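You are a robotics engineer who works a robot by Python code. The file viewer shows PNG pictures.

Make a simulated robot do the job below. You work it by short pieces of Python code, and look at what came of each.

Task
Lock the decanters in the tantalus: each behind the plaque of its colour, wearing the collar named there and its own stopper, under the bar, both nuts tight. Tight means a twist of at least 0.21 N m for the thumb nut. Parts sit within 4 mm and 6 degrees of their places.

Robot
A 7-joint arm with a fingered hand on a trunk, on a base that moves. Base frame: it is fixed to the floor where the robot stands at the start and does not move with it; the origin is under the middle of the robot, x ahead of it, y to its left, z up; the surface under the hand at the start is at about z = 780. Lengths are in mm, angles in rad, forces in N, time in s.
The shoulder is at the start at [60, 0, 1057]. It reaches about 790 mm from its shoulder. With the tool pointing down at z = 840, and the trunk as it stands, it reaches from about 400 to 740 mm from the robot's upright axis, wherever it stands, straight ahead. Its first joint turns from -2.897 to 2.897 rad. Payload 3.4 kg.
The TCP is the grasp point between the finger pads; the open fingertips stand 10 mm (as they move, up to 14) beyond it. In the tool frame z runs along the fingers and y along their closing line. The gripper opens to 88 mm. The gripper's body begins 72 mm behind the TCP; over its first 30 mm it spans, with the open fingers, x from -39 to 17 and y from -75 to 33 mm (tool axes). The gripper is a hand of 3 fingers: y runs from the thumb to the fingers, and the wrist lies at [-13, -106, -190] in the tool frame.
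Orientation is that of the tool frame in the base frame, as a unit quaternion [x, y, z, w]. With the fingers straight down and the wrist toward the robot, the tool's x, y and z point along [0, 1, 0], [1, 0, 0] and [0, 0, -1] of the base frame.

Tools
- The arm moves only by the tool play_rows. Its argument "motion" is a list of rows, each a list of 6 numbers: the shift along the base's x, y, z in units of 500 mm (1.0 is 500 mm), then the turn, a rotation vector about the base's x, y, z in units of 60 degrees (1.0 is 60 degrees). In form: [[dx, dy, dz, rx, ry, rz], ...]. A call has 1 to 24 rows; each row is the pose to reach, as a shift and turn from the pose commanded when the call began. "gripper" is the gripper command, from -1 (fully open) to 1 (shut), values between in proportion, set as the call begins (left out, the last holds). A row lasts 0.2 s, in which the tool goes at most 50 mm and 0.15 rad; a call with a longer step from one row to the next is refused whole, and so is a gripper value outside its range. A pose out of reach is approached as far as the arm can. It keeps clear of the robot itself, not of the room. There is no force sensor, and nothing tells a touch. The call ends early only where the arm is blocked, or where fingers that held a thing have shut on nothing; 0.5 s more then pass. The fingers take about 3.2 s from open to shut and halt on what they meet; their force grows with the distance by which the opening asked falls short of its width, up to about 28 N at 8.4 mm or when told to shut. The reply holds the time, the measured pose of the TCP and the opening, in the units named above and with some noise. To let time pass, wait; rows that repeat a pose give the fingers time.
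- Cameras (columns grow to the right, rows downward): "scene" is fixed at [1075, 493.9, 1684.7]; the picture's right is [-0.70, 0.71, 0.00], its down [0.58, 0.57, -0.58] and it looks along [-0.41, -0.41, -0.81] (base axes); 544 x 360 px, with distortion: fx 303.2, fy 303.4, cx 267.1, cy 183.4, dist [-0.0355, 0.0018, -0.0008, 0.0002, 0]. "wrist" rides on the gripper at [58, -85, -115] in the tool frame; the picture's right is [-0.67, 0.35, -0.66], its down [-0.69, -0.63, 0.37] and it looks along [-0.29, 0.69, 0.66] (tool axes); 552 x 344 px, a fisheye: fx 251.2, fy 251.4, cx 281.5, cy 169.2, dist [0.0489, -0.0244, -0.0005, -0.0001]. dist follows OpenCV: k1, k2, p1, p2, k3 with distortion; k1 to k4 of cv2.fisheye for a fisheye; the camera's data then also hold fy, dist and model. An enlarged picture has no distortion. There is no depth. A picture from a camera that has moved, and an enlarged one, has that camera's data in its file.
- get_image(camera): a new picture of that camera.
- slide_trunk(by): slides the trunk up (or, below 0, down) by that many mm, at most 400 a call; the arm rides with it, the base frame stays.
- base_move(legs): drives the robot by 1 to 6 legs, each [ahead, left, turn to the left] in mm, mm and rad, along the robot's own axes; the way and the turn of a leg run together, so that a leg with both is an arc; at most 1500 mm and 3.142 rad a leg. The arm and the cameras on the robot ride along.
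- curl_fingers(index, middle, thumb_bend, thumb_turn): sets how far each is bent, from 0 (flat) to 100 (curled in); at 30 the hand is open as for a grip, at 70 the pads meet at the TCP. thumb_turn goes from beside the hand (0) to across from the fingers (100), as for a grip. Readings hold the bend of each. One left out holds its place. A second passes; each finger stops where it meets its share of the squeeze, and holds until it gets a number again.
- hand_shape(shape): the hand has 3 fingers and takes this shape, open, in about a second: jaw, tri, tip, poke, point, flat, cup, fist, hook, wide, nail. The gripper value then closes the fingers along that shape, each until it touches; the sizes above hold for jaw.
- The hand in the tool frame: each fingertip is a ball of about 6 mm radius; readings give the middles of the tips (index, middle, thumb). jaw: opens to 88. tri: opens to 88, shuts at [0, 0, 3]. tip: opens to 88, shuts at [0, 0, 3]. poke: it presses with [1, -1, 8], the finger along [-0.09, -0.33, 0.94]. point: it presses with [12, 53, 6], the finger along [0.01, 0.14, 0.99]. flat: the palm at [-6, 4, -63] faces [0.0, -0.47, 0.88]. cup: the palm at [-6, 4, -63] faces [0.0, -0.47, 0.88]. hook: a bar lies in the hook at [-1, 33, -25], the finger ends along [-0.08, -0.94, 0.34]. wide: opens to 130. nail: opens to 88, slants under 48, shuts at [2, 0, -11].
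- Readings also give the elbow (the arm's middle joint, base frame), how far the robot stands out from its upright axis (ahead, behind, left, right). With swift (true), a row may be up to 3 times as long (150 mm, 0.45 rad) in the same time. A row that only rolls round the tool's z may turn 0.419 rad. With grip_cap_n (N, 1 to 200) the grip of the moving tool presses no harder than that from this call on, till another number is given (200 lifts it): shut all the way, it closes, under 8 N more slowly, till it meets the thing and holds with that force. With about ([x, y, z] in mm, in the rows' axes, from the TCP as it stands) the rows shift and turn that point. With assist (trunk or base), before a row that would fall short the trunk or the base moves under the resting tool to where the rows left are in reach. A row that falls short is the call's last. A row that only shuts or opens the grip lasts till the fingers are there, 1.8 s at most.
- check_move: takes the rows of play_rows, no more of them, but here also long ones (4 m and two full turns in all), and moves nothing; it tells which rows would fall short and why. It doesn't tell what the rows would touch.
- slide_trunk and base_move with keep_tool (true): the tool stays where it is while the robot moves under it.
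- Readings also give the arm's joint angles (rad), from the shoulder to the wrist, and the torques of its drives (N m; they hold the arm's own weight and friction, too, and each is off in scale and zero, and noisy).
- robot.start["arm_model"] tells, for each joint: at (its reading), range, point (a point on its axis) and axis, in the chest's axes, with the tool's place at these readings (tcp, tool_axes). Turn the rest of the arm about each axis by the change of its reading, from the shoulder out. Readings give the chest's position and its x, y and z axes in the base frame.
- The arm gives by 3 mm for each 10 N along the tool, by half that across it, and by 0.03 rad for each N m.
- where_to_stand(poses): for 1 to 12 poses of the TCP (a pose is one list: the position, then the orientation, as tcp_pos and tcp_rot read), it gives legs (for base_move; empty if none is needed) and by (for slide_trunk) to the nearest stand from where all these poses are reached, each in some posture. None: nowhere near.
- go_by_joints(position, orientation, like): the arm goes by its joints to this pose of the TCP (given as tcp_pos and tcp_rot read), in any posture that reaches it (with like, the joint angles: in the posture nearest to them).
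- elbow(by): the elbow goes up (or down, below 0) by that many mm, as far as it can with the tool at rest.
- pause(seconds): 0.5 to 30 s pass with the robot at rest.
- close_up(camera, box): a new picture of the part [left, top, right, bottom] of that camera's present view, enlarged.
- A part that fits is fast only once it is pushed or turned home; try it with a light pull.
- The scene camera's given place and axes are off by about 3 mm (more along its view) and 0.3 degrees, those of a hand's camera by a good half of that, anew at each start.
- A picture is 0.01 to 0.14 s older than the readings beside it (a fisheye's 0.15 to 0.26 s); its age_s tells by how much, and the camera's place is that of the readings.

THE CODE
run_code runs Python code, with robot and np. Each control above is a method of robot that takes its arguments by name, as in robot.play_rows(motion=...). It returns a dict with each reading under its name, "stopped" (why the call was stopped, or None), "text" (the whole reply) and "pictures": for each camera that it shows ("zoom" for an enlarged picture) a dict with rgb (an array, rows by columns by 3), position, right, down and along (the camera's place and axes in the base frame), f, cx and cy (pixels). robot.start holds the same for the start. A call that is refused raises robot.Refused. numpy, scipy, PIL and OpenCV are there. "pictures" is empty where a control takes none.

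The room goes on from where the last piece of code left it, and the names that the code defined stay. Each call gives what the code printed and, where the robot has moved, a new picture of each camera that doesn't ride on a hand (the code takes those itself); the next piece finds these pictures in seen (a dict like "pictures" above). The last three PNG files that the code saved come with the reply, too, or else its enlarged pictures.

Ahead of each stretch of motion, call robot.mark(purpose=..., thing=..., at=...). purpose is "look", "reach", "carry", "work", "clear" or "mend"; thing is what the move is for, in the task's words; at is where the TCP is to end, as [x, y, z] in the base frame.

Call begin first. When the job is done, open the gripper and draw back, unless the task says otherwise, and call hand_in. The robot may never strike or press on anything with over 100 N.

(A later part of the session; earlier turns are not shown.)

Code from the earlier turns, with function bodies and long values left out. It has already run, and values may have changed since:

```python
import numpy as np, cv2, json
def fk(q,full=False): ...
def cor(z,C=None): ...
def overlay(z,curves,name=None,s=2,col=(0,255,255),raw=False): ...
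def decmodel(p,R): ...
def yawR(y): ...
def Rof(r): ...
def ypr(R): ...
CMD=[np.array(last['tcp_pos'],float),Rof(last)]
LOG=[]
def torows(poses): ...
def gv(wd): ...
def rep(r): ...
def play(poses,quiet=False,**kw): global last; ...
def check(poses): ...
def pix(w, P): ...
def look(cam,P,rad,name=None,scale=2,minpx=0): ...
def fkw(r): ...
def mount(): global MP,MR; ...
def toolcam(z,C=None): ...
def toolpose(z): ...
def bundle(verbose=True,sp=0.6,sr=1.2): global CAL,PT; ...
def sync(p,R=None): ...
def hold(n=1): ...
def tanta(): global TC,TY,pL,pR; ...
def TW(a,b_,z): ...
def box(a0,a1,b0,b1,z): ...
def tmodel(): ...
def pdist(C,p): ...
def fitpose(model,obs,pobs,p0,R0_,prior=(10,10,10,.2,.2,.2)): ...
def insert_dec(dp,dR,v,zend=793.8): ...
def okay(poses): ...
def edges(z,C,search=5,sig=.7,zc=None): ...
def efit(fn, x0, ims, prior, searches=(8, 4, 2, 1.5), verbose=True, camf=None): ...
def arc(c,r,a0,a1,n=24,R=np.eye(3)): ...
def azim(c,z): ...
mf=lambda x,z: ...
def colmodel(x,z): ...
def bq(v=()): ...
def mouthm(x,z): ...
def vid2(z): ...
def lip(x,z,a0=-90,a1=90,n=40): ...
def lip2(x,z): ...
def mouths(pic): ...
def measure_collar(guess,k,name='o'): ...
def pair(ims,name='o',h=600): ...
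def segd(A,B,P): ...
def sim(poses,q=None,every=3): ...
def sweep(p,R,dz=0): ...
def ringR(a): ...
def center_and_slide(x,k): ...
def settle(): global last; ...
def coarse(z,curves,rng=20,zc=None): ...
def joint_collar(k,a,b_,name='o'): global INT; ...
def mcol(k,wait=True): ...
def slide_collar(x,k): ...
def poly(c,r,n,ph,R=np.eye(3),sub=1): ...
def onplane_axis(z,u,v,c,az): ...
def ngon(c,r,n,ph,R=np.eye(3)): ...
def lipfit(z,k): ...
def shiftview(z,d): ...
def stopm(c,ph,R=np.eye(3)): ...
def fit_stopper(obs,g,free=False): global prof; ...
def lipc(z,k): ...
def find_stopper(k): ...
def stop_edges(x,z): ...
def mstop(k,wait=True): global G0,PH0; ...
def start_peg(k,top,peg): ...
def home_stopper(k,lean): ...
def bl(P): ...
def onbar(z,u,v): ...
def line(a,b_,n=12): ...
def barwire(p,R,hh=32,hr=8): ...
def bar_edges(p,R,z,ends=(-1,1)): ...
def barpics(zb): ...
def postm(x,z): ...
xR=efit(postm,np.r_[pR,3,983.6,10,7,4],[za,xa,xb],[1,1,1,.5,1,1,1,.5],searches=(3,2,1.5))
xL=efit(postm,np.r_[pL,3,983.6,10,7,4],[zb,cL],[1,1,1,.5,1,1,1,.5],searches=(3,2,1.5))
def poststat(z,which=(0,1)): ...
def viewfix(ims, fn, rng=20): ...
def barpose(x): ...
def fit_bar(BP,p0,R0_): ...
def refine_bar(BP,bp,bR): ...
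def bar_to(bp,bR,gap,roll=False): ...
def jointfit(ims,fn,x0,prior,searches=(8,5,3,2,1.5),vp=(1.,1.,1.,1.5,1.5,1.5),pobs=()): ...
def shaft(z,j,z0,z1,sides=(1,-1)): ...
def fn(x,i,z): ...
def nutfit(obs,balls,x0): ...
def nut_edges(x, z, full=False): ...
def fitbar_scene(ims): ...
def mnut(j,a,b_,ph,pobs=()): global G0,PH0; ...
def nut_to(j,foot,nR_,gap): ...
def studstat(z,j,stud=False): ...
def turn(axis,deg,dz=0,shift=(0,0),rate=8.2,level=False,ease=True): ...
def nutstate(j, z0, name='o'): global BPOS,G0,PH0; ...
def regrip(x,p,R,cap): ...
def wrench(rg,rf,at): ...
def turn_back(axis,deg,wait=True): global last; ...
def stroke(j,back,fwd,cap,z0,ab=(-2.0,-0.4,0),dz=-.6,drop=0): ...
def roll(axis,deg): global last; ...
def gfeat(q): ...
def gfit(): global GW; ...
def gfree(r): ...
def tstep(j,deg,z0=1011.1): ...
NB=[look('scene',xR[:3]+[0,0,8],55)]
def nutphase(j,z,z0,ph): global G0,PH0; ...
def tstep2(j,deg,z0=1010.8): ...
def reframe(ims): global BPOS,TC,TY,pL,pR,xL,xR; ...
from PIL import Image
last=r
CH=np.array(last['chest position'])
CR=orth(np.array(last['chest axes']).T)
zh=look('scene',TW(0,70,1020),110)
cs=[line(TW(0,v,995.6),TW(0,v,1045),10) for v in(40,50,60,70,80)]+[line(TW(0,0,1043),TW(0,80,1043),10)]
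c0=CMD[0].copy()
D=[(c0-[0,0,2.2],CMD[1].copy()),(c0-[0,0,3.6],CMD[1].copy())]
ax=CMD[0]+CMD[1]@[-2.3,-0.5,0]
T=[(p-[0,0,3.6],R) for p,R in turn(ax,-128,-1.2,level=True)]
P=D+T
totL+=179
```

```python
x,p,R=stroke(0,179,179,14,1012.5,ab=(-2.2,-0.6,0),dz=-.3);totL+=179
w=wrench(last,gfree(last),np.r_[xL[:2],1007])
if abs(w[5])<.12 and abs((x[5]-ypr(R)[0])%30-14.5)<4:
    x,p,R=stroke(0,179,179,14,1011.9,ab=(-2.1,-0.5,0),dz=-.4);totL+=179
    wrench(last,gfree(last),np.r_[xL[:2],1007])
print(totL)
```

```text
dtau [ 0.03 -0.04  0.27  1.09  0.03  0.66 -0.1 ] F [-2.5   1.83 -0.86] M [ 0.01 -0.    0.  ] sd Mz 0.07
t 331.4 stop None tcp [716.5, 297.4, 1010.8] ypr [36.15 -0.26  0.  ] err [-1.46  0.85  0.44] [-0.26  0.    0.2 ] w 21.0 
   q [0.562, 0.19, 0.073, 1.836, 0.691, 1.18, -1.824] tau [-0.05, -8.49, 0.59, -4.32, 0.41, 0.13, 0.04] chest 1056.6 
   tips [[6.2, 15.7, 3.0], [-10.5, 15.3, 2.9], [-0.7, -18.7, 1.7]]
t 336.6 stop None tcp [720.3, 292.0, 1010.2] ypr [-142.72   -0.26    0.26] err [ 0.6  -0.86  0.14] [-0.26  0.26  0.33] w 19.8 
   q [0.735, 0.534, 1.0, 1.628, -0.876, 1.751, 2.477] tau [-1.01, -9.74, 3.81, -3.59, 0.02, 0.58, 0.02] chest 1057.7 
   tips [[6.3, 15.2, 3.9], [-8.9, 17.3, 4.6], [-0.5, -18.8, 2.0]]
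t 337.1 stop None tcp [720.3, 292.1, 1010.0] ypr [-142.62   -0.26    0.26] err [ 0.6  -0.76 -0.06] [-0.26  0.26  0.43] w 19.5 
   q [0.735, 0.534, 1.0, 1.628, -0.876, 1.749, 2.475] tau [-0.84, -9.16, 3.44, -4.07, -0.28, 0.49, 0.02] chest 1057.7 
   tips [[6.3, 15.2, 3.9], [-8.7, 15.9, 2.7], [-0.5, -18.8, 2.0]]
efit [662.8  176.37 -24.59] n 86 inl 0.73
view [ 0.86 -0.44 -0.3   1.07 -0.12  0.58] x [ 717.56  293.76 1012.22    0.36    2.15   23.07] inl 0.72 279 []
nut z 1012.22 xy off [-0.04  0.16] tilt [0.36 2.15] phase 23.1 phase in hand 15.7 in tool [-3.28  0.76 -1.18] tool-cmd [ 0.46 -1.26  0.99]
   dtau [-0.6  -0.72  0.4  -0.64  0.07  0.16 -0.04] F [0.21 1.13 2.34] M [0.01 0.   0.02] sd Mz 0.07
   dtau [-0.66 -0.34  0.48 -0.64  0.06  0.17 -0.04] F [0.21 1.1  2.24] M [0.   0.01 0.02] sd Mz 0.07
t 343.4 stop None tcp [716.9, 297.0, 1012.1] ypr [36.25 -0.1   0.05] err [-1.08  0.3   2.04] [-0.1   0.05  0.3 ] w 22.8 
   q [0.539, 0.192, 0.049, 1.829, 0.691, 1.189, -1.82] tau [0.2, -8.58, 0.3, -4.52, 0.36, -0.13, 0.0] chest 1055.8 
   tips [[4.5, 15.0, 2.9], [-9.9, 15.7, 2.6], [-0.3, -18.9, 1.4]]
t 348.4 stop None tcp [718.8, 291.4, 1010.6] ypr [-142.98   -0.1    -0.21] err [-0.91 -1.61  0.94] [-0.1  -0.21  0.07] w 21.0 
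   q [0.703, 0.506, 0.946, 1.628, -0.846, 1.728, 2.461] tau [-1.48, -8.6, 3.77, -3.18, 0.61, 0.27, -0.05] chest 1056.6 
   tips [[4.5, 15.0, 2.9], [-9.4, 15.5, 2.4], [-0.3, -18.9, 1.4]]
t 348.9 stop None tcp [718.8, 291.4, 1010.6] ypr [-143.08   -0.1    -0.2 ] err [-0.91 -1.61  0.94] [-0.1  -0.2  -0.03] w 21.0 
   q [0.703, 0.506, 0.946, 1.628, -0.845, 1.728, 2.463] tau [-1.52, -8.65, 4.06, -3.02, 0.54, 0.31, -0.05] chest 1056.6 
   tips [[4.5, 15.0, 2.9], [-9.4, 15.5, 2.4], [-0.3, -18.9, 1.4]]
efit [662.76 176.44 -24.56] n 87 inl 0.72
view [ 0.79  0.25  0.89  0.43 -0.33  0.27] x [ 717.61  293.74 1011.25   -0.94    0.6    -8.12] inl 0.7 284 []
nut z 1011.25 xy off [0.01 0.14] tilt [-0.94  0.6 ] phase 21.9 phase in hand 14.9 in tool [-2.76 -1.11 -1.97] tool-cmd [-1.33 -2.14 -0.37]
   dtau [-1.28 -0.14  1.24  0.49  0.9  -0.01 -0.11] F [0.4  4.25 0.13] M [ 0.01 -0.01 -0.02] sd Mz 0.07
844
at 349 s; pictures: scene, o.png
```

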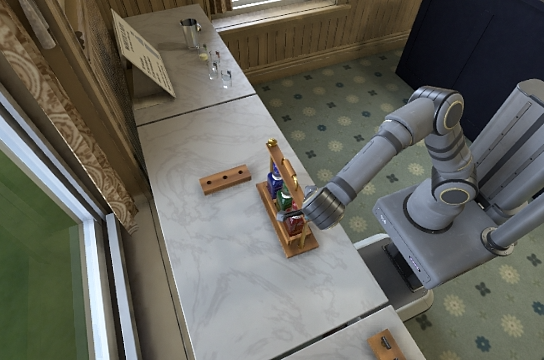

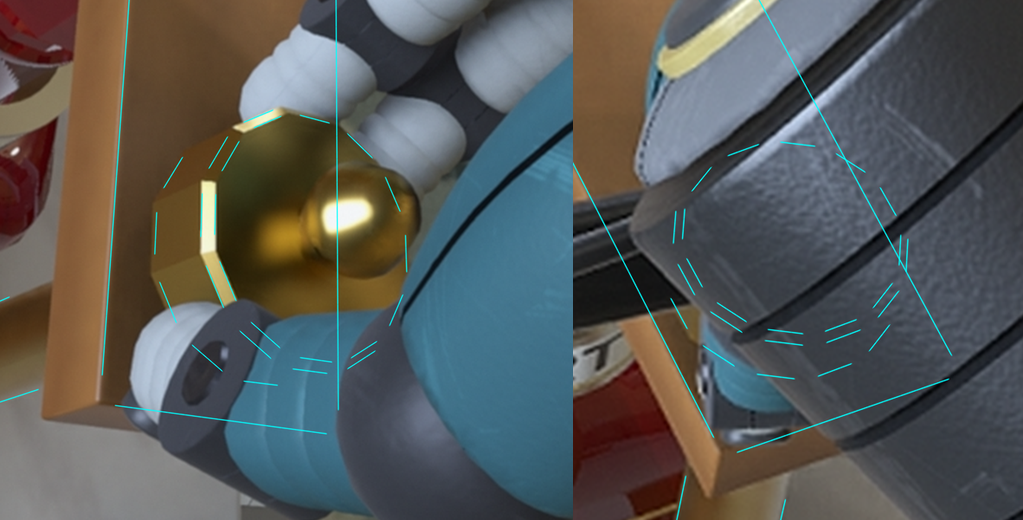

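```python
import io,contextlib
for p_,R_,r in LOG:
    if 205<r['time']<280:
        with contextlib.redirect_stdout(io.StringIO()): w=wrench(r,gfree(r),np.r_[xR[:2],1007])
        print(r['time'],ypr(R_)[0].round(1),'meas',ypr(Rof(r))[0].round(1),'w',r['width'],r['fingertips'],r['bend'],'F',w[:3].round(1),'Mz',w[5].round(2))
```

```text
205.4 -133.4 meas -133.5 w 21.5 [[4.5, 16.4, 3.7], [-9.1, 17.1, 3.3], [0.1, -17.7, 2.7]] [61.0, 61.0, 59.0, 100.0] F [-0.5 -2.7  0.1] Mz -0.12
207.5 -133.4 meas -133.2 w 39.7 [[4.8, 26.0, 2.5], [-9.8, 24.9, 2.4], [-0.1, -26.3, 1.9]] [52.0, 52.0, 52.0, 100.0] F [-0.  -0.  -0.1] Mz 0.01
213.0 45.6 meas 46.0 w 22.0 [[5.1, 16.8, 2.9], [-10.2, 17.2, 4.2], [-0.3, -18.6, 1.8]] [62.0, 60.0, 60.0, 100.0] F [ 0.5 -0.3  0.1] Mz -0.15
217.9 -119.4 meas -119.2 w 19.8 [[4.9, 15.1, 3.4], [-9.4, 15.9, 2.9], [-0.3, -18.6, 1.8]] [62.0, 61.0, 59.0, 100.0] F [-3.7  1.5 -0. ] Mz 0.93
220.3 -119.4 meas -119.3 w 39.7 [[6.5, 25.2, 2.6], [-10.0, 26.9, 3.7], [0.4, -27.1, 2.8]] [51.0, 52.0, 52.0, 100.0] F [-0.2 -1.4 -0.7] Mz -0.01
224.3 30.6 meas 30.7 w 20.5 [[5.9, 17.3, 3.3], [-9.6, 16.8, 4.1], [0.1, -17.9, 1.9]] [60.0, 59.0, 61.0, 100.0] F [-1.2 -0.8 -0.5] Mz 0.28
229.1 -134.4 meas -133.9 w 18.4 [[4.7, 14.9, 3.3], [-9.7, 15.3, 4.3], [-0.3, -17.6, 2.6]] [61.0, 61.0, 60.0, 100.0] F [-0.8 -1.9 -0.1] Mz -0.03
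230.9 -134.4 meas -133.9 w 39.3 [[4.4, 26.1, 3.3], [-10.2, 25.5, 2.9], [0.5, -27.0, 2.8]] [52.0, 52.0, 52.0, 100.0] F [-0.   0.2  0.1] Mz 0.01
234.8 43.6 meas 43.6 w 32.1 [[4.9, 19.9, 2.6], [-9.3, 24.6, 3.7], [0.0, -19.2, 2.1]] [58.0, 54.0, 57.0, 100.0] F [0.4 0.9 0.6] Mz -0.09
236.4 43.6 meas 43.5 w 19.7 [[5.5, 15.0, 3.1], [-9.7, 16.7, 4.1], [0.4, -17.1, 1.4]] [62.0, 60.0, 59.0, 100.0] F [ 0.1 -2.9 -0.6] Mz -0.12
241.3 -121.4 meas -121.0 w 18.7 [[6.4, 13.2, 3.5], [-8.9, 16.9, 3.7], [0.0, -17.8, 1.6]] [64.0, 60.0, 59.0, 100.0] F [-4.9  3.4  0.3] Mz 1.37
243.4 -121.4 meas -121.2 w 40.8 [[5.7, 25.9, 3.7], [-10.3, 26.4, 3.1], [-0.7, -26.4, 2.7]] [51.0, 52.0, 51.0, 100.0] F [-0.  0. -0.] Mz 0.01
247.0 -18.4 meas -18.1 w 32.5 [[5.0, 20.5, 2.8], [-9.0, 23.1, 2.7], [0.5, -19.5, 1.3]] [57.0, 55.0, 56.0, 100.0] F [-0.3  0.4  0.2] Mz 0.05
248.2 -18.4 meas -18.3 w 20.8 [[6.2, 17.8, 2.8], [-9.7, 18.5, 3.5], [0.1, -15.7, 2.0]] [60.0, 60.0, 61.0, 100.0] F [0.7 1.4 1.2] Mz -0.27
249.2 -26.4 meas -26.0 w 20.6 [[5.8, 16.9, 2.9], [-9.7, 18.5, 3.5], [-1.1, -15.9, 2.2]] [60.0, 60.0, 61.0, 100.0] F [0.6 0.1 0.9] Mz -0.35
251.3 -46.4 meas -46.2 w 19.0 [[5.8, 16.9, 2.9], [-9.4, 17.1, 2.9], [0.8, -16.8, 2.6]] [60.0, 60.0, 61.0, 100.0] F [ 1.4 -1.2  0.1] Mz -0.43
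254.0 -86.4 meas -86.4 w 19.0 [[6.8, 15.7, 2.9], [-10.1, 16.0, 3.7], [-0.4, -16.2, 2.6]] [61.0, 61.0, 61.0, 100.0] F [-0.4 -2.   0. ] Mz 0.01
257.2 -141.4 meas -141.1 w 17.9 [[5.6, 16.9, 2.8], [-10.1, 16.0, 3.7], [1.7, -16.0, 2.2]] [61.0, 61.0, 61.0, 100.0] F [-0.1 -4.1  0.1] Mz -0.31
258.9 -141.4 meas -141.2 w 40.2 [[5.6, 25.9, 3.5], [-10.1, 26.3, 3.4], [0.3, -27.7, 1.5]] [52.0, 51.0, 52.0, 100.0] F [ 0.1  0.1 -0. ] Mz -0.02
262.7 0.6 meas 0.8 w 30.0 [[3.9, 22.4, 4.3], [-8.9, 21.7, 4.1], [0.1, -21.3, 2.9]] [56.0, 55.0, 57.0, 100.0] F [ 0.9 -1.1 -0.9] Mz -0.12
263.9 0.6 meas 0.9 w 19.3 [[0.6, 16.8, 3.4], [-10.4, 16.9, 2.1], [1.0, -17.0, 2.3]] [60.0, 60.0, 61.0, 100.0] F [-0.7 -2.8 -0. ] Mz -0.04
266.2 -44.4 meas -43.8 w 17.2 [[4.8, 14.1, 3.3], [-10.4, 16.9, 2.1], [1.0, -17.0, 2.3]] [63.0, 60.0, 61.0, 100.0] F [-4.4 -6.2  2.1] Mz 0.07
268.2 -44.4 meas -44.3 w 36.5 [[4.2, 24.4, 2.5], [-9.0, 23.9, 2.9], [-0.1, -25.0, 3.5]] [54.0, 54.0, 53.0, 100.0] F [-0.   0.2  0. ] Mz 0.04
271.4 -26.4 meas -26.0 w 19.8 [[1.6, 15.6, 3.2], [-10.4, 17.0, 2.8], [0.3, -16.6, 2.5]] [61.0, 60.0, 60.0, 100.0] F [-1.8 -3.6 -0.6] Mz 0.18
272.4 -36.4 meas -35.6 w 19.8 [[1.6, 15.6, 3.2], [-9.0, 17.0, 2.0], [-4.2, -17.1, 2.1]] [62.0, 60.0, 60.0, 100.0] F [-3.8 -5.  -0.4] Mz 0.48
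274.0 -48.4 meas -47.7 w 19.0 [[3.9, 14.8, 3.4], [-9.0, 17.0, 2.0], [-4.2, -17.1, 2.1]] [62.0, 60.0, 60.0, 100.0] F [-6.4 -3.2  1.7] Mz 0.75
at 349 s; pictures: none, as the robot has not moved
```

```python
def wq(r,rf=None):
    # wrench about the nut axis in the hand, independent of the base pose
    q=np.array(r['joint angles']);pf,Rf=fk(q);at=CR@(pf+Rf@[-2.3,-.7,3])+CH
    with contextlib.redirect_stdout(io.StringIO()): w=wrench(r,rf or gfree(r),at)
    Rt=CR@Rf;return np.r_[Rt.T@w[:3],w[5]]
for p_,R_,r in LOG:
    if 200<r['time']:
        w=wq(r);print(r['time'],ypr(R_)[0].round(1),'lag',(ypr(Rof(r))[0]-ypr(R_)[0]).round(2),'w',r['width'],'Ftool',w[:3].round(1),'Mz',w[3].round(2),(np.array(r['joint torques'])-gfree(r)['joint torques'])[4:])
```

```text
200.4 44.6 lag 0.11 w 23.0 Ftool [-0.2 -0.9 -1.6] Mz -0.02 [-0.01 -0.02  0.02]
205.4 -133.4 lag -0.15 w 21.5 Ftool [ 1.6  2.4 -0.3] Mz -0.05 [-0.56  0.05  0.11]
207.5 -133.4 lag 0.21 w 39.7 Ftool [-0.1 -0.   0. ] Mz 0.01 [ 0.02 -0.   -0.01]
213.0 45.6 lag 0.34 w 22.0 Ftool [-0.6 -0.3 -0.9] Mz 0.01 [ 0.02 -0.12 -0.02]
217.9 -119.4 lag 0.21 w 19.8 Ftool [-4.   0.6  0.3] Mz -0.06 [ 0.24  0.9  -0.08]
220.3 -119.4 lag 0.07 w 39.7 Ftool [0.4 0.9 1. ] Mz 0.05 [-0.06 -0.07 -0.04]
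224.3 30.6 lag 0.06 w 20.5 Ftool [ 0.4 -1.5 -0.3] Mz -0.01 [-0.21  0.1   0.01]
229.1 -134.4 lag 0.45 w 18.4 Ftool [0.7 1.8 0.1] Mz -0.09 [-0.3   0.14  0.1 ]
230.9 -134.4 lag 0.45 w 39.3 Ftool [-0.1 -0.1 -0.2] Mz -0.01 [0.   0.03 0.01]
234.8 43.6 lag -0.02 w 32.1 Ftool [-0.   0.4 -0.7] Mz -0.01 [0.13 0.05 0.01]
236.4 43.6 lag -0.13 w 19.7 Ftool [-1.7 -1.9 -1. ] Mz 0.07 [-0.04 -0.37 -0.13]
241.3 -121.4 lag 0.43 w 18.7 Ftool [-6.  -0.1 -0.5] Mz -0.05 [ 0.5   1.24 -0.15]
243.4 -121.4 lag 0.18 w 40.8 Ftool [-0.  -0.   0.1] Mz -0.0 [ 0.01  0.01 -0.  ]
247.0 -18.4 lag 0.25 w 32.5 Ftool [ 0.1 -0.6 -0.6] Mz -0.01 [0.01 0.06 0.01]
248.2 -18.4 lag 0.09 w 20.8 Ftool [ 0.5  0.4 -1.4] Mz -0.03 [ 0.11 -0.11  0.05]
249.2 -26.4 lag 0.4 w 20.6 Ftool [-0.4  1.1 -0.6] Mz -0.06 [-0.   -0.3   0.05]
251.3 -46.4 lag 0.18 w 19.0 Ftool [ 0.1  1.8 -0.3] Mz 0.01 [-0.03 -0.39  0.01]
254.0 -86.4 lag -0.06 w 19.0 Ftool [-0.6  1.9 -0.4] Mz 0.07 [-0.32  0.01 -0.05]
257.2 -141.4 lag 0.31 w 17.9 Ftool [ 3.2  2.6 -0.2] Mz -0.05 [-0.82 -0.1   0.16]
258.9 -141.4 lag 0.21 w 40.2 Ftool [-0.1 -0.2 -0.1] Mz -0.0 [ 0.04 -0.02 -0.  ]
262.7 0.6 lag 0.2 w 30.0 Ftool [ 0.   0.2 -0.6] Mz 0.06 [ 0.08  0.04 -0.04]
263.9 0.6 lag 0.28 w 19.3 Ftool [-2.6 -1.6 -1.6] Mz -0.01 [-0.27 -0.44 -0.08]
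266.2 -44.4 lag 0.55 w 17.2 Ftool [-9.1  1.3 -3.5] Mz -0.23 [-1.07 -0.03 -0.08]
268.2 -44.4 lag 0.08 w 36.5 Ftool [ 0.1 -0.2 -0. ] Mz 0.01 [ 0.01  0.04 -0.01]
271.4 -26.4 lag 0.4 w 19.8 Ftool [-3.4 -1.7 -1.7] Mz -0.09 [-0.33 -0.11 -0.04]
272.4 -36.4 lag 0.8 w 19.8 Ftool [-6.  -1.  -0.5] Mz -0.15 [-0.63  0.09 -0.08]
274.0 -48.4 lag 0.74 w 19.0 Ftool [-8.2 -1.8 -2.7] Mz -0.34 [-0.84  0.76  0.01]
280.0 -60.1 lag 0.0 w 0.0 Ftool [0.  0.4 0.1] Mz -0.04 [-0.04  0.    0.03]
281.4 -42.0 lag -0.1 w 42.9 Ftool [-0.6 -0.2 -0.1] Mz -0.02 [-0.07  0.06 -0.  ]
286.8 -22.3 lag -0.29 w 42.9 Ftool [-0.2  0.3  0.2] Mz -0.05 [-0.01 -0.02  0.04]
288.1 -22.3 lag -0.29 w 37.4 Ftool [-0.1  1.3  1.6] Mz -0.06 [-0.05 -0.03  0.05]
289.6 -22.3 lag -0.29 w 20.5 Ftool [-0.   0.  -0.1] Mz -0.01 [ 0.   -0.02  0.01]
293.6 -14.8 lag -0.32 w 20.5 Ftool [-0.2  0.8  0.3] Mz 0.01 [ 0.04 -0.05 -0.  ]
295.4 -15.0 lag 0.58 w 20.4 Ftool [-0.2  1.6  2.5] Mz -0.0 [-0.03 -0.07 -0.  ]
300.2 -143.0 lag 0.18 w 19.8 Ftool [1.3 0.6 4.3] Mz -0.09 [ 0.32 -0.15  0.09]
302.0 -143.0 lag 0.43 w 38.5 Ftool [-0.1  0.   0.1] Mz 0.03 [-0.01 -0.01 -0.02]
306.6 36.0 lag 0.3 w 21.6 Ftool [-0.7 -0.9 -0.7] Mz -0.02 [-0.08 -0.15 -0.  ]
311.8 -143.0 lag 0.07 w 20.4 Ftool [ 0.3  0.5 -1. ] Mz 0.03 [-0.22 -0.12  0.01]
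314.4 -143.0 lag 0.07 w 39.0 Ftool [-0.4  0.  -0.3] Mz 0.02 [-0.05  0.05 -0.02]
319.1 36.0 lag 0.3 w 20.0 Ftool [-0.6 -1.5 -0.8] Mz -0.01 [-0.16 -0.13 -0.01]
324.3 -143.0 lag 0.07 w 20.0 Ftool [-2.8  1.1  1.8] Mz 0.02 [ 0.07  0.65 -0.12]
326.4 -143.0 lag 0.23 w 40.4 Ftool [ 0.1 -0.   0.2] Mz -0.01 [ 0.   -0.01  0.01]
331.4 36.0 lag 0.2 w 21.0 Ftool [-0.4  0.2 -0.4] Mz 0.01 [ 0.12 -0.01 -0.02]
336.6 -143.0 lag 0.33 w 19.8 Ftool [-2.1 -1.5 -2.7] Mz -0.03 [ 0.37  0.25 -0.04]
338.4 -143.0 lag 0.43 w 39.2 Ftool [-0.  -0.  -0.1] Mz -0.0 [ 0.01 -0.01 -0.  ]
343.4 36.0 lag 0.3 w 22.8 Ftool [-1.5 -0.2 -0.1] Mz 0.01 [ 0.07 -0.27 -0.06]
348.4 -143.0 lag 0.07 w 21.0 Ftool [-3.2 -2.8  0.4] Mz -0.05 [ 0.97 -0.05 -0.11]
at 349 s; pictures: none, as the robot has not moved
```

```python
x,p,R=stroke(0,179,100,14,1011.4,ab=(-2.2,-0.6,0),dz=-.2);totL+=100
print(wq(last),totL)
zb=look('scene',xL[:3]+[0,0,8],55);nutphase(0,zb,1011.4,x[5])
zr=look('scene',xR[:3]+[0,0,8],55);nutphase(1,zr,1010.8,26.5)
```

```text
dtau [-1.44  0.31  1.32  0.49  0.9  -0.01 -0.08] F [ 0.53  4.28 -0.04] M [-0.    0.   -0.05] sd Mz 0.07
t 355.5 stop None tcp [718.7, 298.2, 1011.1] ypr [36.41 -0.21 -0.15] err [0.7  1.45 1.44] [-0.21 -0.15  0.46] w 17.4 
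   q [0.506, 0.188, 0.014, 1.836, 0.703, 1.187, -1.833] tau [0.61, -8.58, -0.34, -4.16, -0.08, -0.02, 0.01] chest 1057.4 
   tips [[5.0, 13.1, 4.1], [-10.2, 13.8, 4.4], [0.3, -20.3, 3.0]]
t 358.8 stop None tcp [721.5, 294.7, 1011.4] ypr [-63.65  -0.25   0.06] err [ 0.67 -0.71  1.94] [-0.25  0.06  0.4 ] w 16.1 
   q [0.941, -0.183, 0.808, 2.194, -0.419, 0.565, 0.895] tau [0.34, -3.16, -0.2, -2.54, -0.12, 0.99, -0.07] chest 1057.5 
   tips [[6.9, 12.1, 4.7], [-9.5, 14.7, 3.9], [1.4, -19.5, 2.3]]
t 359.3 stop None tcp [721.4, 294.7, 1011.5] ypr [-63.65  -0.28   0.17] err [ 0.57 -0.71  2.04] [-0.27  0.17  0.4 ] w 16.0 
   q [0.942, -0.183, 0.808, 2.192, -0.419, 0.567, 0.897] tau [-0.08, -3.65, -0.37, -2.35, -0.09, 0.93, -0.09] chest 1057.5 
   tips [[6.9, 12.1, 4.7], [-9.5, 14.7, 3.9], [1.4, -19.5, 2.3]]
efit [662.4  176.1  -24.59] n 89 inl 0.7
view [-0.57  0.88  1.39  0.91 -0.21  1.03] x [ 717.57  293.57 1011.48   -0.41   -1.19   19.64] inl 0.7 305 []
nut z 1011.48 xy off [-0.03 -0.03] tilt [-0.41 -1.19] phase 19.6 phase in hand 23.3 in tool [-4.14 -1.79 -1.29] tool-cmd [ 1.25 -1.61  0.71]
[-3.22 -5.53  0.02 -0.  ] 944
scene: z 1011.90 phase 18.7 score 49
scene: z 1011.63 phase 26.9 score 52
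at 359 s; pictures: scene, o.png
```

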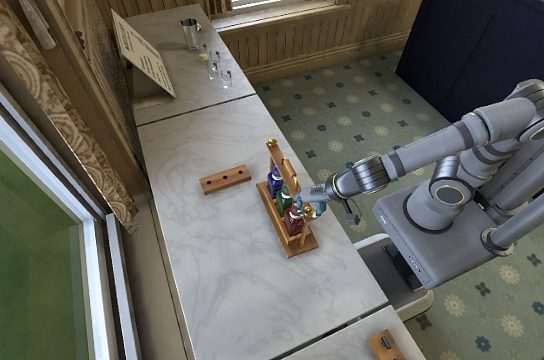

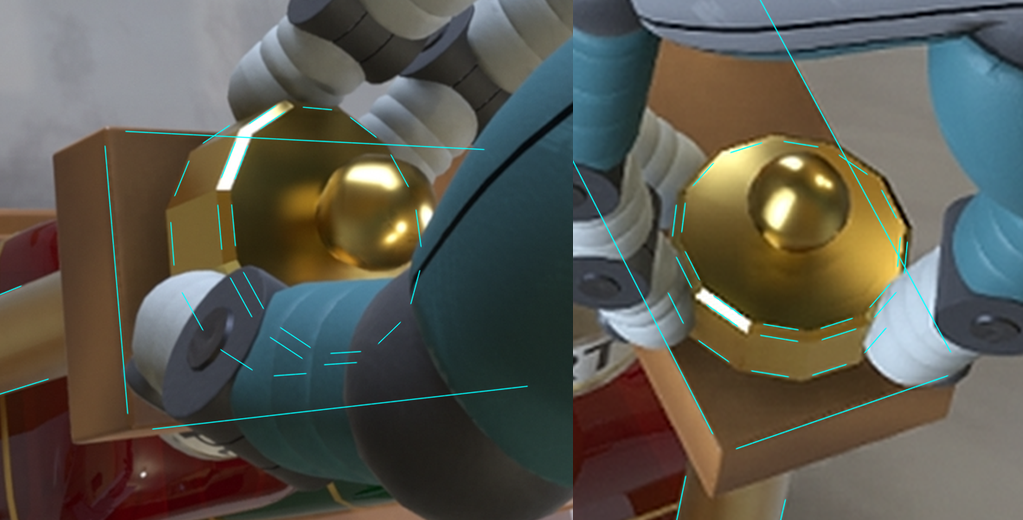

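```python
totL=936
axn=CMD[0]+CMD[1]@[-3.3,-1.0,0]
P=turn(axn,128.3,0,rate=16);check(P);sim(P,every=4)
rg=last;play(hold(),gripper=gv(40),quiet=True);print(wq(rg,last))
roll(axn,128.3);settle();rep(last)
x,p,R=nutstate(0,1011.5)
```

```text
every row is in reach
fingertips at the last pose, as now bent (base frame): [[713.0, 311.0, 1006.0], [730.0, 306.0, 1006.0], [704.0, 281.0, 1009.0]]
0 [   2.  133. 1009.] -57.0 [ 0.87 -0.19  0.7   2.22 -0.29  0.49  0.66] 0.0 elbow [-377.  237. 1318.] forearm-post [377, 221] hand [267, 85] cam [378, 159]
4 [  -1.  134. 1009.] 0.0 [ 0.4  -0.04 -0.04  2.12  0.73  0.75 -1.32] 0.0 elbow [-356.  194. 1319.] forearm-post [299, 221] hand [266, 85] cam [322, 159]
8 [  -4.  132. 1009.] 57.0 [ 0.53  0.32  0.06  1.67  0.6   1.4  -2.05] 0.0 elbow [-276.  151. 1294.] forearm-post [249, 220] hand [241, 85] cam [233, 158]
9 [  -4.  131. 1009.] 64.0 [ 0.59  0.37  0.16  1.61  0.54  1.46 -2.1 ] 0.0 elbow [-269.  142. 1289.] forearm-post [249, 220] hand [242, 85] cam [223, 158]
[-3.3  -5.55 -0.14  0.02]
t 363.6 stop None tcp [714.6, 296.4, 1010.1] ypr [64.57 -0.3  -0.29] err [-0.28 -0.8   0.64] [-0.3  -0.28  0.32] w 40.6 
   q [0.463, 0.361, -0.002, 1.606, 0.585, 1.484, -2.14] tau [-0.24, -10.23, 0.65, -3.73, 0.3, 0.22, 0.1] chest 1057.6 
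   tips [[5.8, 26.7, 3.2], [-10.4, 26.2, 3.6], [-0.2, -26.6, 3.0]]
efit [662.69 176.23 -24.57] n 94 inl 0.74
view [-0.74 -0.52  0.86  1.39 -0.88  0.57] x [ 717.45  293.46 1011.11    1.25    0.73   19.25] inl 0.72 307 []
nut z 1011.11 xy off [-0.15 -0.14] tilt [1.25 0.73] phase 19.2 phase in hand 14.8 in tool [-4.63 -1.42 -2.35] tool-cmd [-0.99 -0.47 -0.73]
at 364 s; pictures: scene, o.png
```

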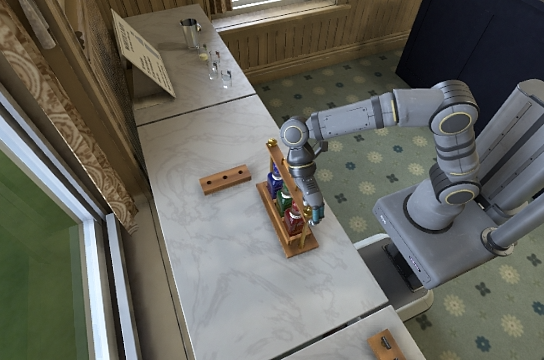

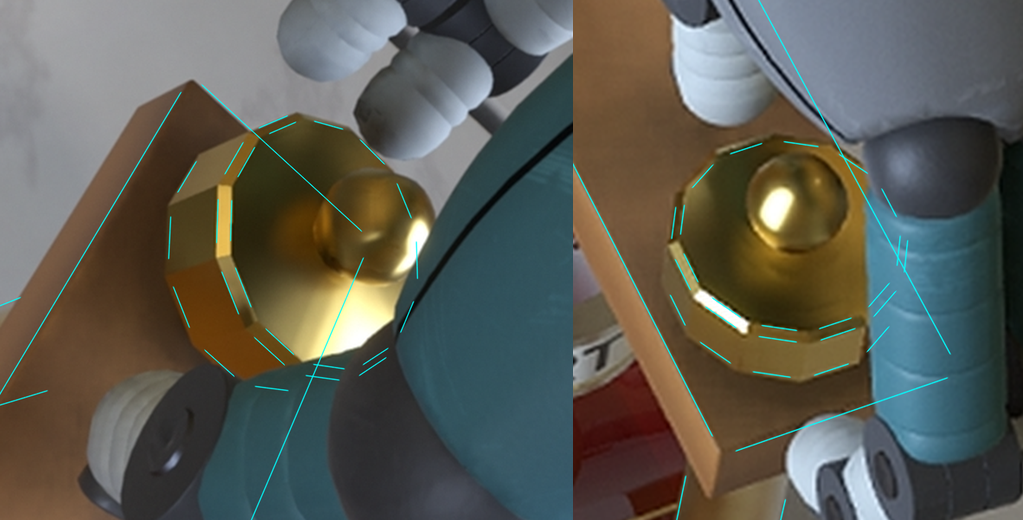

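```python
WT=np.array([-1.6,-0.8,-1.6]);AXT=np.array([-1.8,-0.7,0])
regrip(x,p,R,14);print(wq(last))
x,p,R=tstep2(0,68,1011.1);totL+=68;print(wq(last),totL)
```

```text
shift [ 2.46 -1.86  0.77]
t 365.5 stop None tcp [716.2, 294.8, 1011.5] ypr [64.46 -0.3  -0.28] err [-0.16 -0.07  2.  ] [-0.3  -0.28  0.21] w 24.1 
   q [0.459, 0.372, 0.0, 1.588, 0.585, 1.489, -2.133] tau [-0.41, -9.78, 0.9, -3.89, 0.45, 0.31, 0.04] chest 1057.5 
   tips [[5.9, 15.6, 3.2], [-10.2, 16.5, 2.9], [-0.1, -18.6, 2.0]]
[-0.45  1.02  0.33  0.01]
t 369.0 stop None tcp [719.2, 296.6, 1010.7] ypr [-3.32 -0.24  0.09] err [0.71 1.4  1.44] [-0.24  0.09  0.43] w 21.0 
   q [0.398, -0.052, -0.033, 2.122, 0.698, 0.709, -1.239] tau [-0.37, -5.91, 0.67, -3.61, 0.18, 0.3, 0.11] chest 1057.6 
   tips [[5.6, 15.3, 3.0], [-8.5, 16.3, 3.2], [-0.4, -17.7, 2.4]]
   dtau [-0.46  0.12  0.47  0.91 -0.11  0.35  0.06] F [-0.89  1.61 -0.95] M [-0.02  0.02 -0.03] sd Mz 0.07
   dtau [-0.13  0.78  0.17  0.58 -0.05  0.4   0.05] F [-0.87  1.41 -0.77] M [ 0.01 -0.   -0.01] sd Mz 0.07
efit [662.68 176.18 -24.58] n 88 inl 0.8
view [-0.13  0.35  0.27  1.25 -0.38  1.35] x [ 717.51  293.77 1010.88    2.04   -1.28   12.88] inl 0.77 301 []
nut z 1010.88 xy off [-0.09  0.17] tilt [ 2.04 -1.28] phase 12.9 phase in hand 16.2 in tool [-2.15 -0.87 -1.38] tool-cmd [0.02 0.66 0.23]
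scene: z 1011.24 phase 13.6 score 38
[ 1.36 -0.95  0.77 -0.01] 1004
at 369 s; pictures: scene, o.png
```

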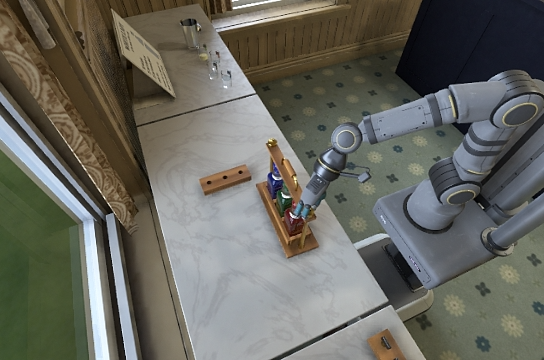

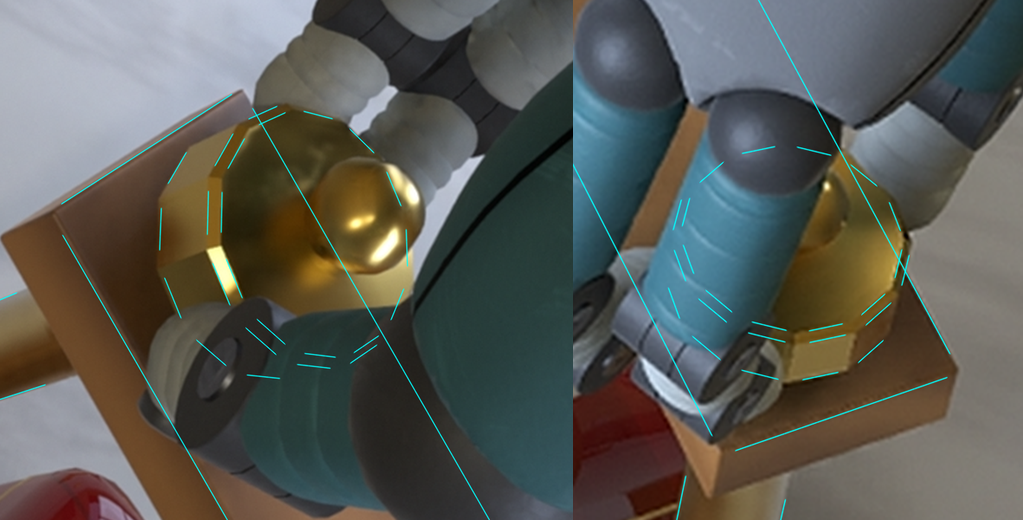

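```python
for i in range(3):
    x,p,R=tstep2(0,38,1010.9);totL+=38;w=wq(last);ih=(x[5]-ypr(R)[0])%30;print('==>',w,totL,ih)
    if abs(ih-16)>3.5 or abs(w[3])>.1 or np.hypot(*w[:2])>4.5: break
```

```text
t 371.8 stop None tcp [719.3, 295.7, 1010.7] ypr [-41.48   0.11   0.3 ] err [-0.1   1.37  1.57] [0.12 0.3  0.27] w 21.0 
   q [0.564, -0.169, 0.319, 2.231, -0.003, 0.433, 0.091] tau [-0.5, -5.6, 0.41, -5.16, 0.12, -0.68, 0.12] chest 1057.6 
   tips [[5.6, 15.3, 3.0], [-8.5, 16.3, 3.2], [-0.4, -17.7, 2.4]]
   dtau [ 0.21  0.29  0.42 -1.06  0.04 -0.28  0.1 ] F [ 1.48 -0.69  0.31] M [-0.01  0.02 -0.08] sd Mz 0.08
   dtau [-0.26 -0.13  0.24 -0.85  0.15 -0.28  0.06] F [1.41 0.05 0.83] M [ 0.01  0.   -0.02] sd Mz 0.08
efit [662.78 176.36 -24.58] n 84 inl 0.8
view [ 0.16 -0.2   0.92  0.42 -0.1   0.37] x [ 717.92  293.71 1010.8     1.02   -3.55    4.27] inl 0.69 312 []
nut z 1010.8 xy off [0.32 0.11] tilt [ 1.02 -3.55] phase 4.3 phase in hand 15.8 in tool [-2.26 -0.76 -0.44] tool-cmd [0.59 0.58 1.22]
scene: z 1011.21 phase 2.1 score 48
==> [ 0.97  1.02 -0.84 -0.02] 1042 15.804774031428543
t 374.3 stop None tcp [719.7, 293.9, 1010.9] ypr [-79.45   0.23   0.02] err [0.13 0.82 1.9 ] [0.23 0.02 0.3 ] w 20.6 
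   q [0.906, -0.087, 0.866, 2.121, -0.651, 0.789, 1.354] tau [-0.8, -5.38, 0.58, -6.01, -0.36, -0.78, 0.19] chest 1057.1 
   tips [[5.4, 15.0, 3.3], [-10.0, 16.0, 2.9], [0.7, -18.0, 1.7]]
   dtau [-0.51 -0.45  0.52 -1.88 -0.15 -0.44  0.14] F [2.03 0.03 3.18] M [-0.01  0.01 -0.07] sd Mz 0.07
   dtau [-0.56 -1.07  0.46 -1.74 -0.01 -0.68  0.13] F [2.72 0.26 2.66] M [ 0.01 -0.01 -0.03] sd Mz 0.07
efit [662.77 176.14 -24.62] n 90 inl 0.74
view [0.46 0.31 1.49 0.55 0.31 0.8 ] x [ 717.83  293.46 1010.71   -0.26   -1.7    -2.55] inl 0.75 314 []
nut z 1010.71 xy off [ 0.23 -0.14] tilt [-0.26 -1.7 ] phase 27.4 phase in hand 16.8 in tool [-2.1  -0.67 -0.54] tool-cmd [0.44 0.1  1.17]
scene: z 1011.00 phase 23.0 score 39
==> [ 2.74  0.24 -2.66 -0.03] 1080 16.804524082773156
t 376.8 stop None tcp [719.1, 293.2, 1009.9] ypr [-117.29    0.2    -0.17] err [0.16 1.2  1.03] [ 0.19 -0.17  0.46] w 20.5 
   q [0.728, 0.26, 0.878, 1.852, -0.843, 1.389, 2.068] tau [0.5, -7.16, 0.91, -3.16, -0.33, 0.66, 0.08] chest 1055.9 
   tips [[4.7, 15.8, 3.3], [-10.0, 16.0, 2.9], [0.4, -18.0, 2.2]]
   dtau [ 0.38  0.06 -0.96  0.36  0.05  0.49  0.07] F [-1.94 -0.35 -0.25] M [ 0.01  0.   -0.14] sd Mz 0.07
   dtau [ 0.74 -0.34 -0.78  0.78  0.12  0.46  0.02] F [-2.23 -0.09 -0.55] M [ 0.01 -0.01 -0.1 ] sd Mz 0.07
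efit [662.9 176.5 -24.6] n 95 inl 0.69
view [-1.26 -0.35  1.11 -0.31 -0.42 -0.45] x [ 717.61  293.22 1010.38   -1.75   -0.7    21.25] inl 0.79 284 []
nut z 1010.38 xy off [ 0.01 -0.38] tilt [-1.75 -0.7 ] phase 21.3 phase in hand 18.4 in tool [-2.21 -0.36 -0.76] tool-cmd [ 0.46 -0.11  0.75]
scene: z 1010.66 phase 17.8 score 31
==> [-1.96  1.1   0.54 -0.1 ] 1118 18.435731948500177
at 377 s; pictures: scene, o.png
```

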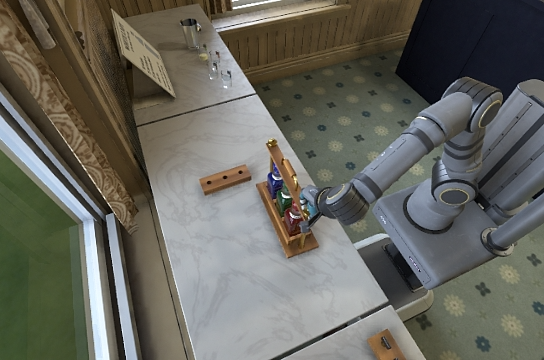

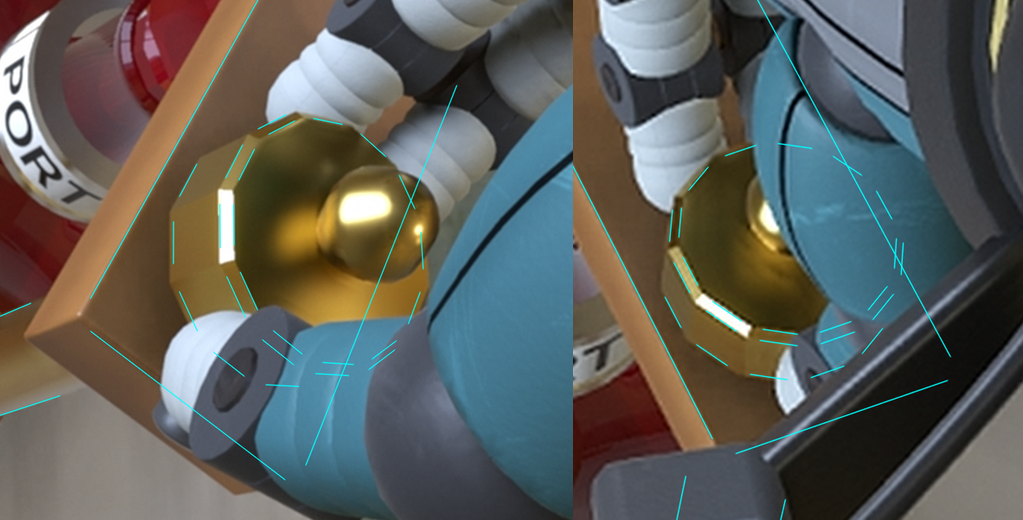

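```python
axn=CMD[0]+CMD[1]@[-2.0,-0.5,0]
back=5-ypr(CMD[1])[0]
rg=last;play(hold(),gripper=gv(40),quiet=True);print('release',wq(rg,last),np.array(rg['joint torques'])-last['joint torques'])
roll(axn,back);settle();rep(last)
x,p,R=nutstate(0,1010.6);NB.append(look('scene',xL[:3]+[0,0,8],55));nutphase(0,NB[-1],1010.6,20)
```

```text
release [-1.83  1.23  0.89 -0.09] [ 0.73  0.07 -0.77  0.79  0.11  0.46  0.02]
t 381.0 stop None tcp [719.0, 297.0, 1010.1] ypr [ 5.27 -0.08  0.08] err [1.27 1.59 1.23] [-0.08  0.08  0.27] w 39.4 
   q [0.387, -0.009, -0.072, 2.07, 0.737, 0.817, -1.403] tau [-0.14, -7.12, 0.59, -4.21, 0.24, -0.02, 0.09] chest 1056.4 
   tips [[5.1, 26.6, 3.0], [-9.3, 26.0, 3.8], [0.0, -27.0, 3.4]]
efit [662.68 176.08 -24.6 ] n 83 inl 0.8
view [-0.43 -0.01  0.63  1.24 -0.27  1.66] x [ 717.68  293.65 1010.47    0.81   -3.71   -8.69] inl 0.74 322 []
nut z 1010.47 xy off [0.08 0.05] tilt [ 0.81 -3.71] phase 21.3 phase in hand 16.1 in tool [-3.58 -0.41 -0.31] tool-cmd [0.03 1.84 1.29]
scene: z 1011.11 phase 19.6 score 40
at 381 s; pictures: scene, o.png
```

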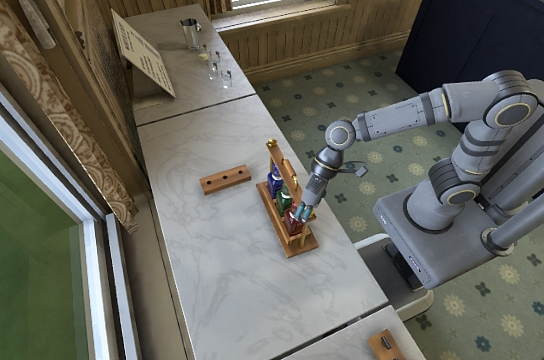

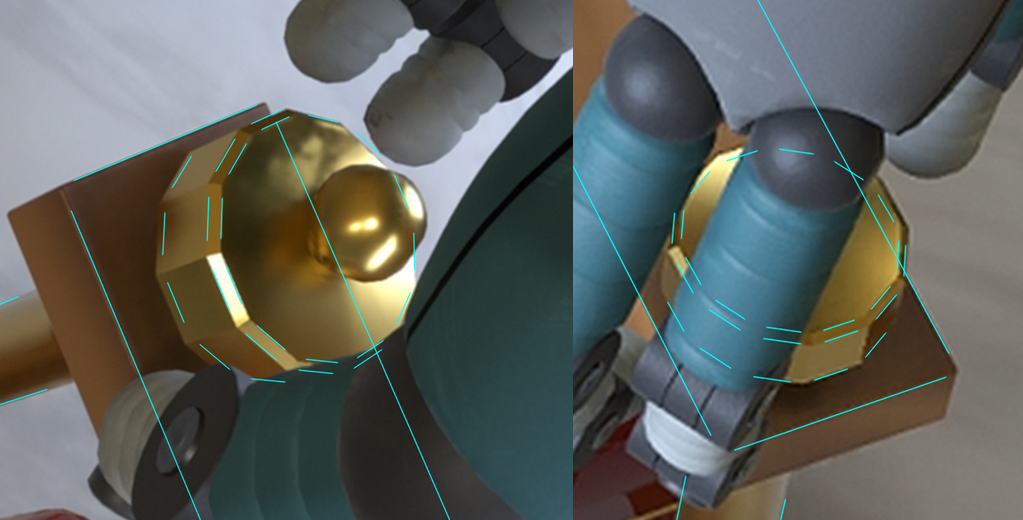

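```python
WT=np.array([-1.2,-0.7,-1.2]);AXT=np.array([-1.2,-0.6,0])
rfree=last
regrip(x,p,R,16);print(wq(last))
x,p,R=tstep2(0,20,1010.7);totL+=20;print('==>',wq(last),totL)
```

```text
shift [ 0.51 -2.35 -0.89]
t 383.3 stop None tcp [720.1, 294.6, 1010.0] ypr [ 5.27 -0.08  0.08] err [ 1.83 -0.3   0.73] [-0.08  0.08  0.27] w 21.5 
   q [0.389, 0.003, -0.073, 2.061, 0.74, 0.819, -1.41] tau [0.38, -6.8, -0.2, -4.21, -0.03, -0.08, 0.06] chest 1056.4 
   tips [[5.3, 15.6, 3.1], [-9.2, 14.0, 2.3], [-1.4, -19.0, 2.2]]
[-0.59 -1.9   0.04 -0.03]
t 385.1 stop None tcp [718.8, 292.6, 1009.9] ypr [-14.22  -0.32   0.04] err [ 0.13 -2.06  0.7 ] [-0.32  0.04  0.78] w 19.3 
   q [0.372, -0.099, -0.017, 2.171, 0.6, 0.578, -0.974] tau [0.6, -6.33, -0.31, -5.26, 0.13, -0.4, 0.11] chest 1056.4 
   tips [[6.1, 15.2, 2.7], [-9.9, 14.9, 3.0], [-2.1, -18.8, 0.9]]
   dtau [ 1.03 -0.85 -0.9  -0.51 -0.19 -0.41  0.08] F [-1.83 -1.62  1.55] M [-0.02  0.01 -0.19] sd Mz 0.07
   dtau [ 0.84 -0.05 -0.8  -1.01 -0.04 -0.19  0.05] F [-1.23 -1.02  1.79] M [ 0.02  0.   -0.1 ] sd Mz 0.07
efit [662.88 176.41 -24.62] n 84 inl 0.76
view [-0.46  1.64  0.48 -0.39 -0.51  0.61] x [ 717.46  293.97 1010.73    1.09   -0.68   14.31] inl 0.73 319 []
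nut z 1010.73 xy off [-0.14  0.37] tilt [ 1.09 -0.68] phase 14.3 phase in hand 28.6 in tool [-0.37 -2.2  -1.77] tool-cmd [ 1.01 -0.88 -0.25]
scene: z 1010.92 phase 14.0 score 52
==> [-1.3  -0.95 -1.77 -0.1 ] 1138
at 385 s; pictures: scene, o.png
```

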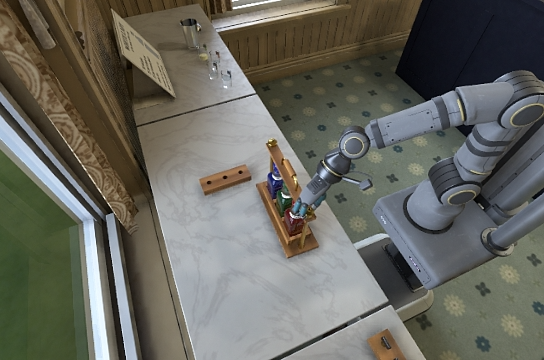

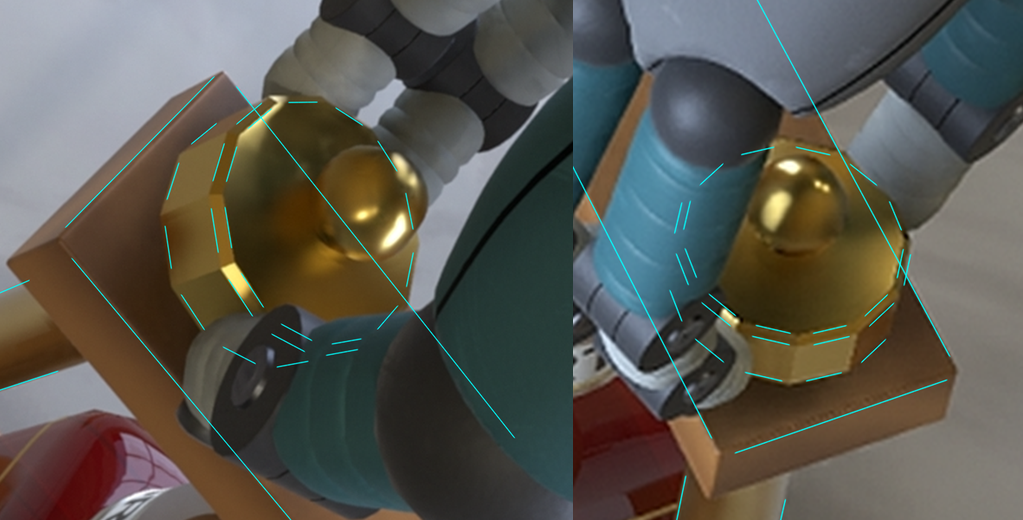

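```python
axn=CMD[0]+CMD[1]@[-0.8,-1.5,0]
rg=last;play(hold(),gripper=gv(36),quiet=True);print('release',wq(rg,last),np.array(rg['joint torques'])-last['joint torques'],ypr(Rof(rg))[0]-ypr(Rof(last))[0])
sh=(CMD[1]@[0.4,-1.0,0])[:2]
P=turn(axn,12.5,0,shift=sh,rate=8,ease=False);play(P,quiet=True);rfree=last
play(hold(),gripper=1,grip_cap_n=200);print(wq(last),wq(last,rfree))
x,p,R=tstep2(0,16,1010.7);print('==>',wq(last))
```

```text
release [-1.35 -0.98 -1.94 -0.09] [ 0.85 -0.36 -0.81 -0.89 -0.04 -0.23  0.04] 0.32158584141720503
t 388.7 stop None tcp [717.9, 295.8, 1010.2] ypr [-2.27 -0.16  0.17] err [0.21 0.15 1.  ] [-0.16  0.17  0.23] w 17.3 
   q [0.368, -0.042, -0.07, 2.112, 0.702, 0.726, -1.262] tau [-0.56, -7.4, 0.86, -4.84, 0.47, -0.19, 0.11] chest 1056.4 
   tips [[7.5, 15.0, 3.0], [-9.2, 14.9, 3.3], [0.5, -17.7, 2.2]]
[ 0.17  1.06 -1.25 -0.03] [ 0.36  1.37 -0.9  -0.08]
t 390.8 stop None tcp [717.7, 295.3, 1009.4] ypr [-17.82  -0.16   0.03] err [-0.28 -0.13  0.25] [-0.16  0.03  0.68] w 16.6 
   q [0.365, -0.117, -0.005, 2.19, 0.546, 0.541, -0.86] tau [0.43, -5.79, -0.31, -5.15, 0.16, -0.45, 0.16] chest 1056.4 
   tips [[7.9, 13.1, 2.2], [-7.2, 15.9, 2.5], [-1.2, -16.8, 1.3]]
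   dtau [ 1.52 -1.01 -1.4  -1.14  0.   -0.57  0.12] F [-1.51 -2.15  2.87] M [ 0.02 -0.02 -0.24] sd Mz 0.08
   dtau [ 0.67  0.33 -0.79 -0.89  0.01 -0.21  0.1 ] F [-0.59 -1.03  0.93] M [ 0.03  0.   -0.15] sd Mz 0.08
efit [662.66 175.91 -24.62] n 88 inl 0.69
view [-0.12 -0.12  1.41  1.16 -0.41  1.64] x [ 717.33  294.05 1010.9     1.17    0.35    9.06] inl 0.75 315 []
nut z 1010.9 xy off [-0.27  0.45] tilt [1.17 0.35] phase 9.1 phase in hand 27.0 in tool [-1.42 -0.64 -2.61] tool-cmd [ 0.39 -0.22 -0.86]
scene: z 1011.00 phase 6.0 score 53
==> [-1.17 -0.24 -0.92 -0.15]
at 391 s; pictures: scene, o.png
```

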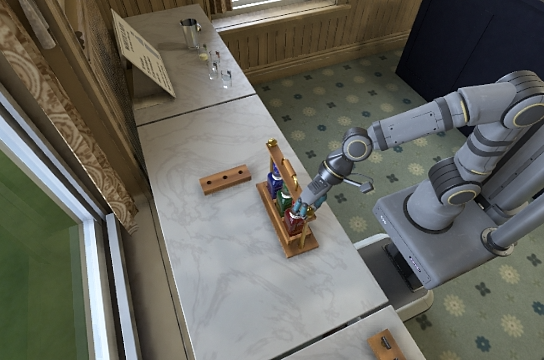

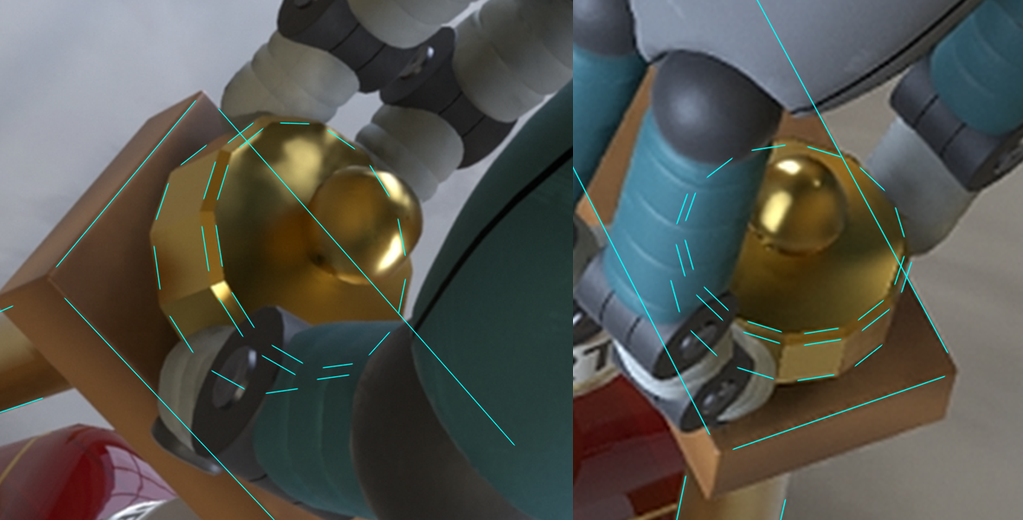

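```python
x,p,R=tstep2(0,11,1010.7);print('==>',wq(last))
```

```text
t 392.4 stop None tcp [721.6, 293.5, 1011.2] ypr [-29.49  -0.2   -0.12] err [ 3.45 -1.73  2.09] [-0.2  -0.12  0.01] w 5.4 
   q [0.415, -0.147, 0.106, 2.217, 0.311, 0.449, -0.435] tau [0.41, -5.84, -0.4, -2.31, -0.23, 0.57, -0.08] chest 1056.7 
   tips [[3.7, 0.8, -0.4], [-9.1, 1.3, -1.0], [12.7, 11.4, -8.9]]
   dtau [ 1.15 -0.25 -0.99  0.06 -0.34  0.55 -0.05] F [-5.33  0.77  2.49] M [ 0.01  0.01 -0.04] sd Mz 0.08
   dtau [ 0.65  0.02 -0.78  2.   -0.3   0.93 -0.14] F [-5.37  1.94 -0.05] M [ 0.01 -0.02  0.07] sd Mz 0.08
efit [662.74 176.26 -24.35] n 68 inl 0.65
view [ 0.49 -1.71 -0.09  0.76  0.32  0.14] x [ 719.08  294.6  1017.35   -6.5     1.75   12.34] inl 0.62 224 []
nut z 1017.35 xy off [1.48 1.  ] tilt [-6.5   1.75] phase 12.3 phase in hand 11.8 in tool [-0.67 -4.42 -5.41] tool-cmd [ 5.15 -2.24  2.87]
scene: z 1010.81 phase 6.5 score 33
==> [-0.95 -5.69  0.02  0.07]
at 393 s; pictures: scene, o.png
```

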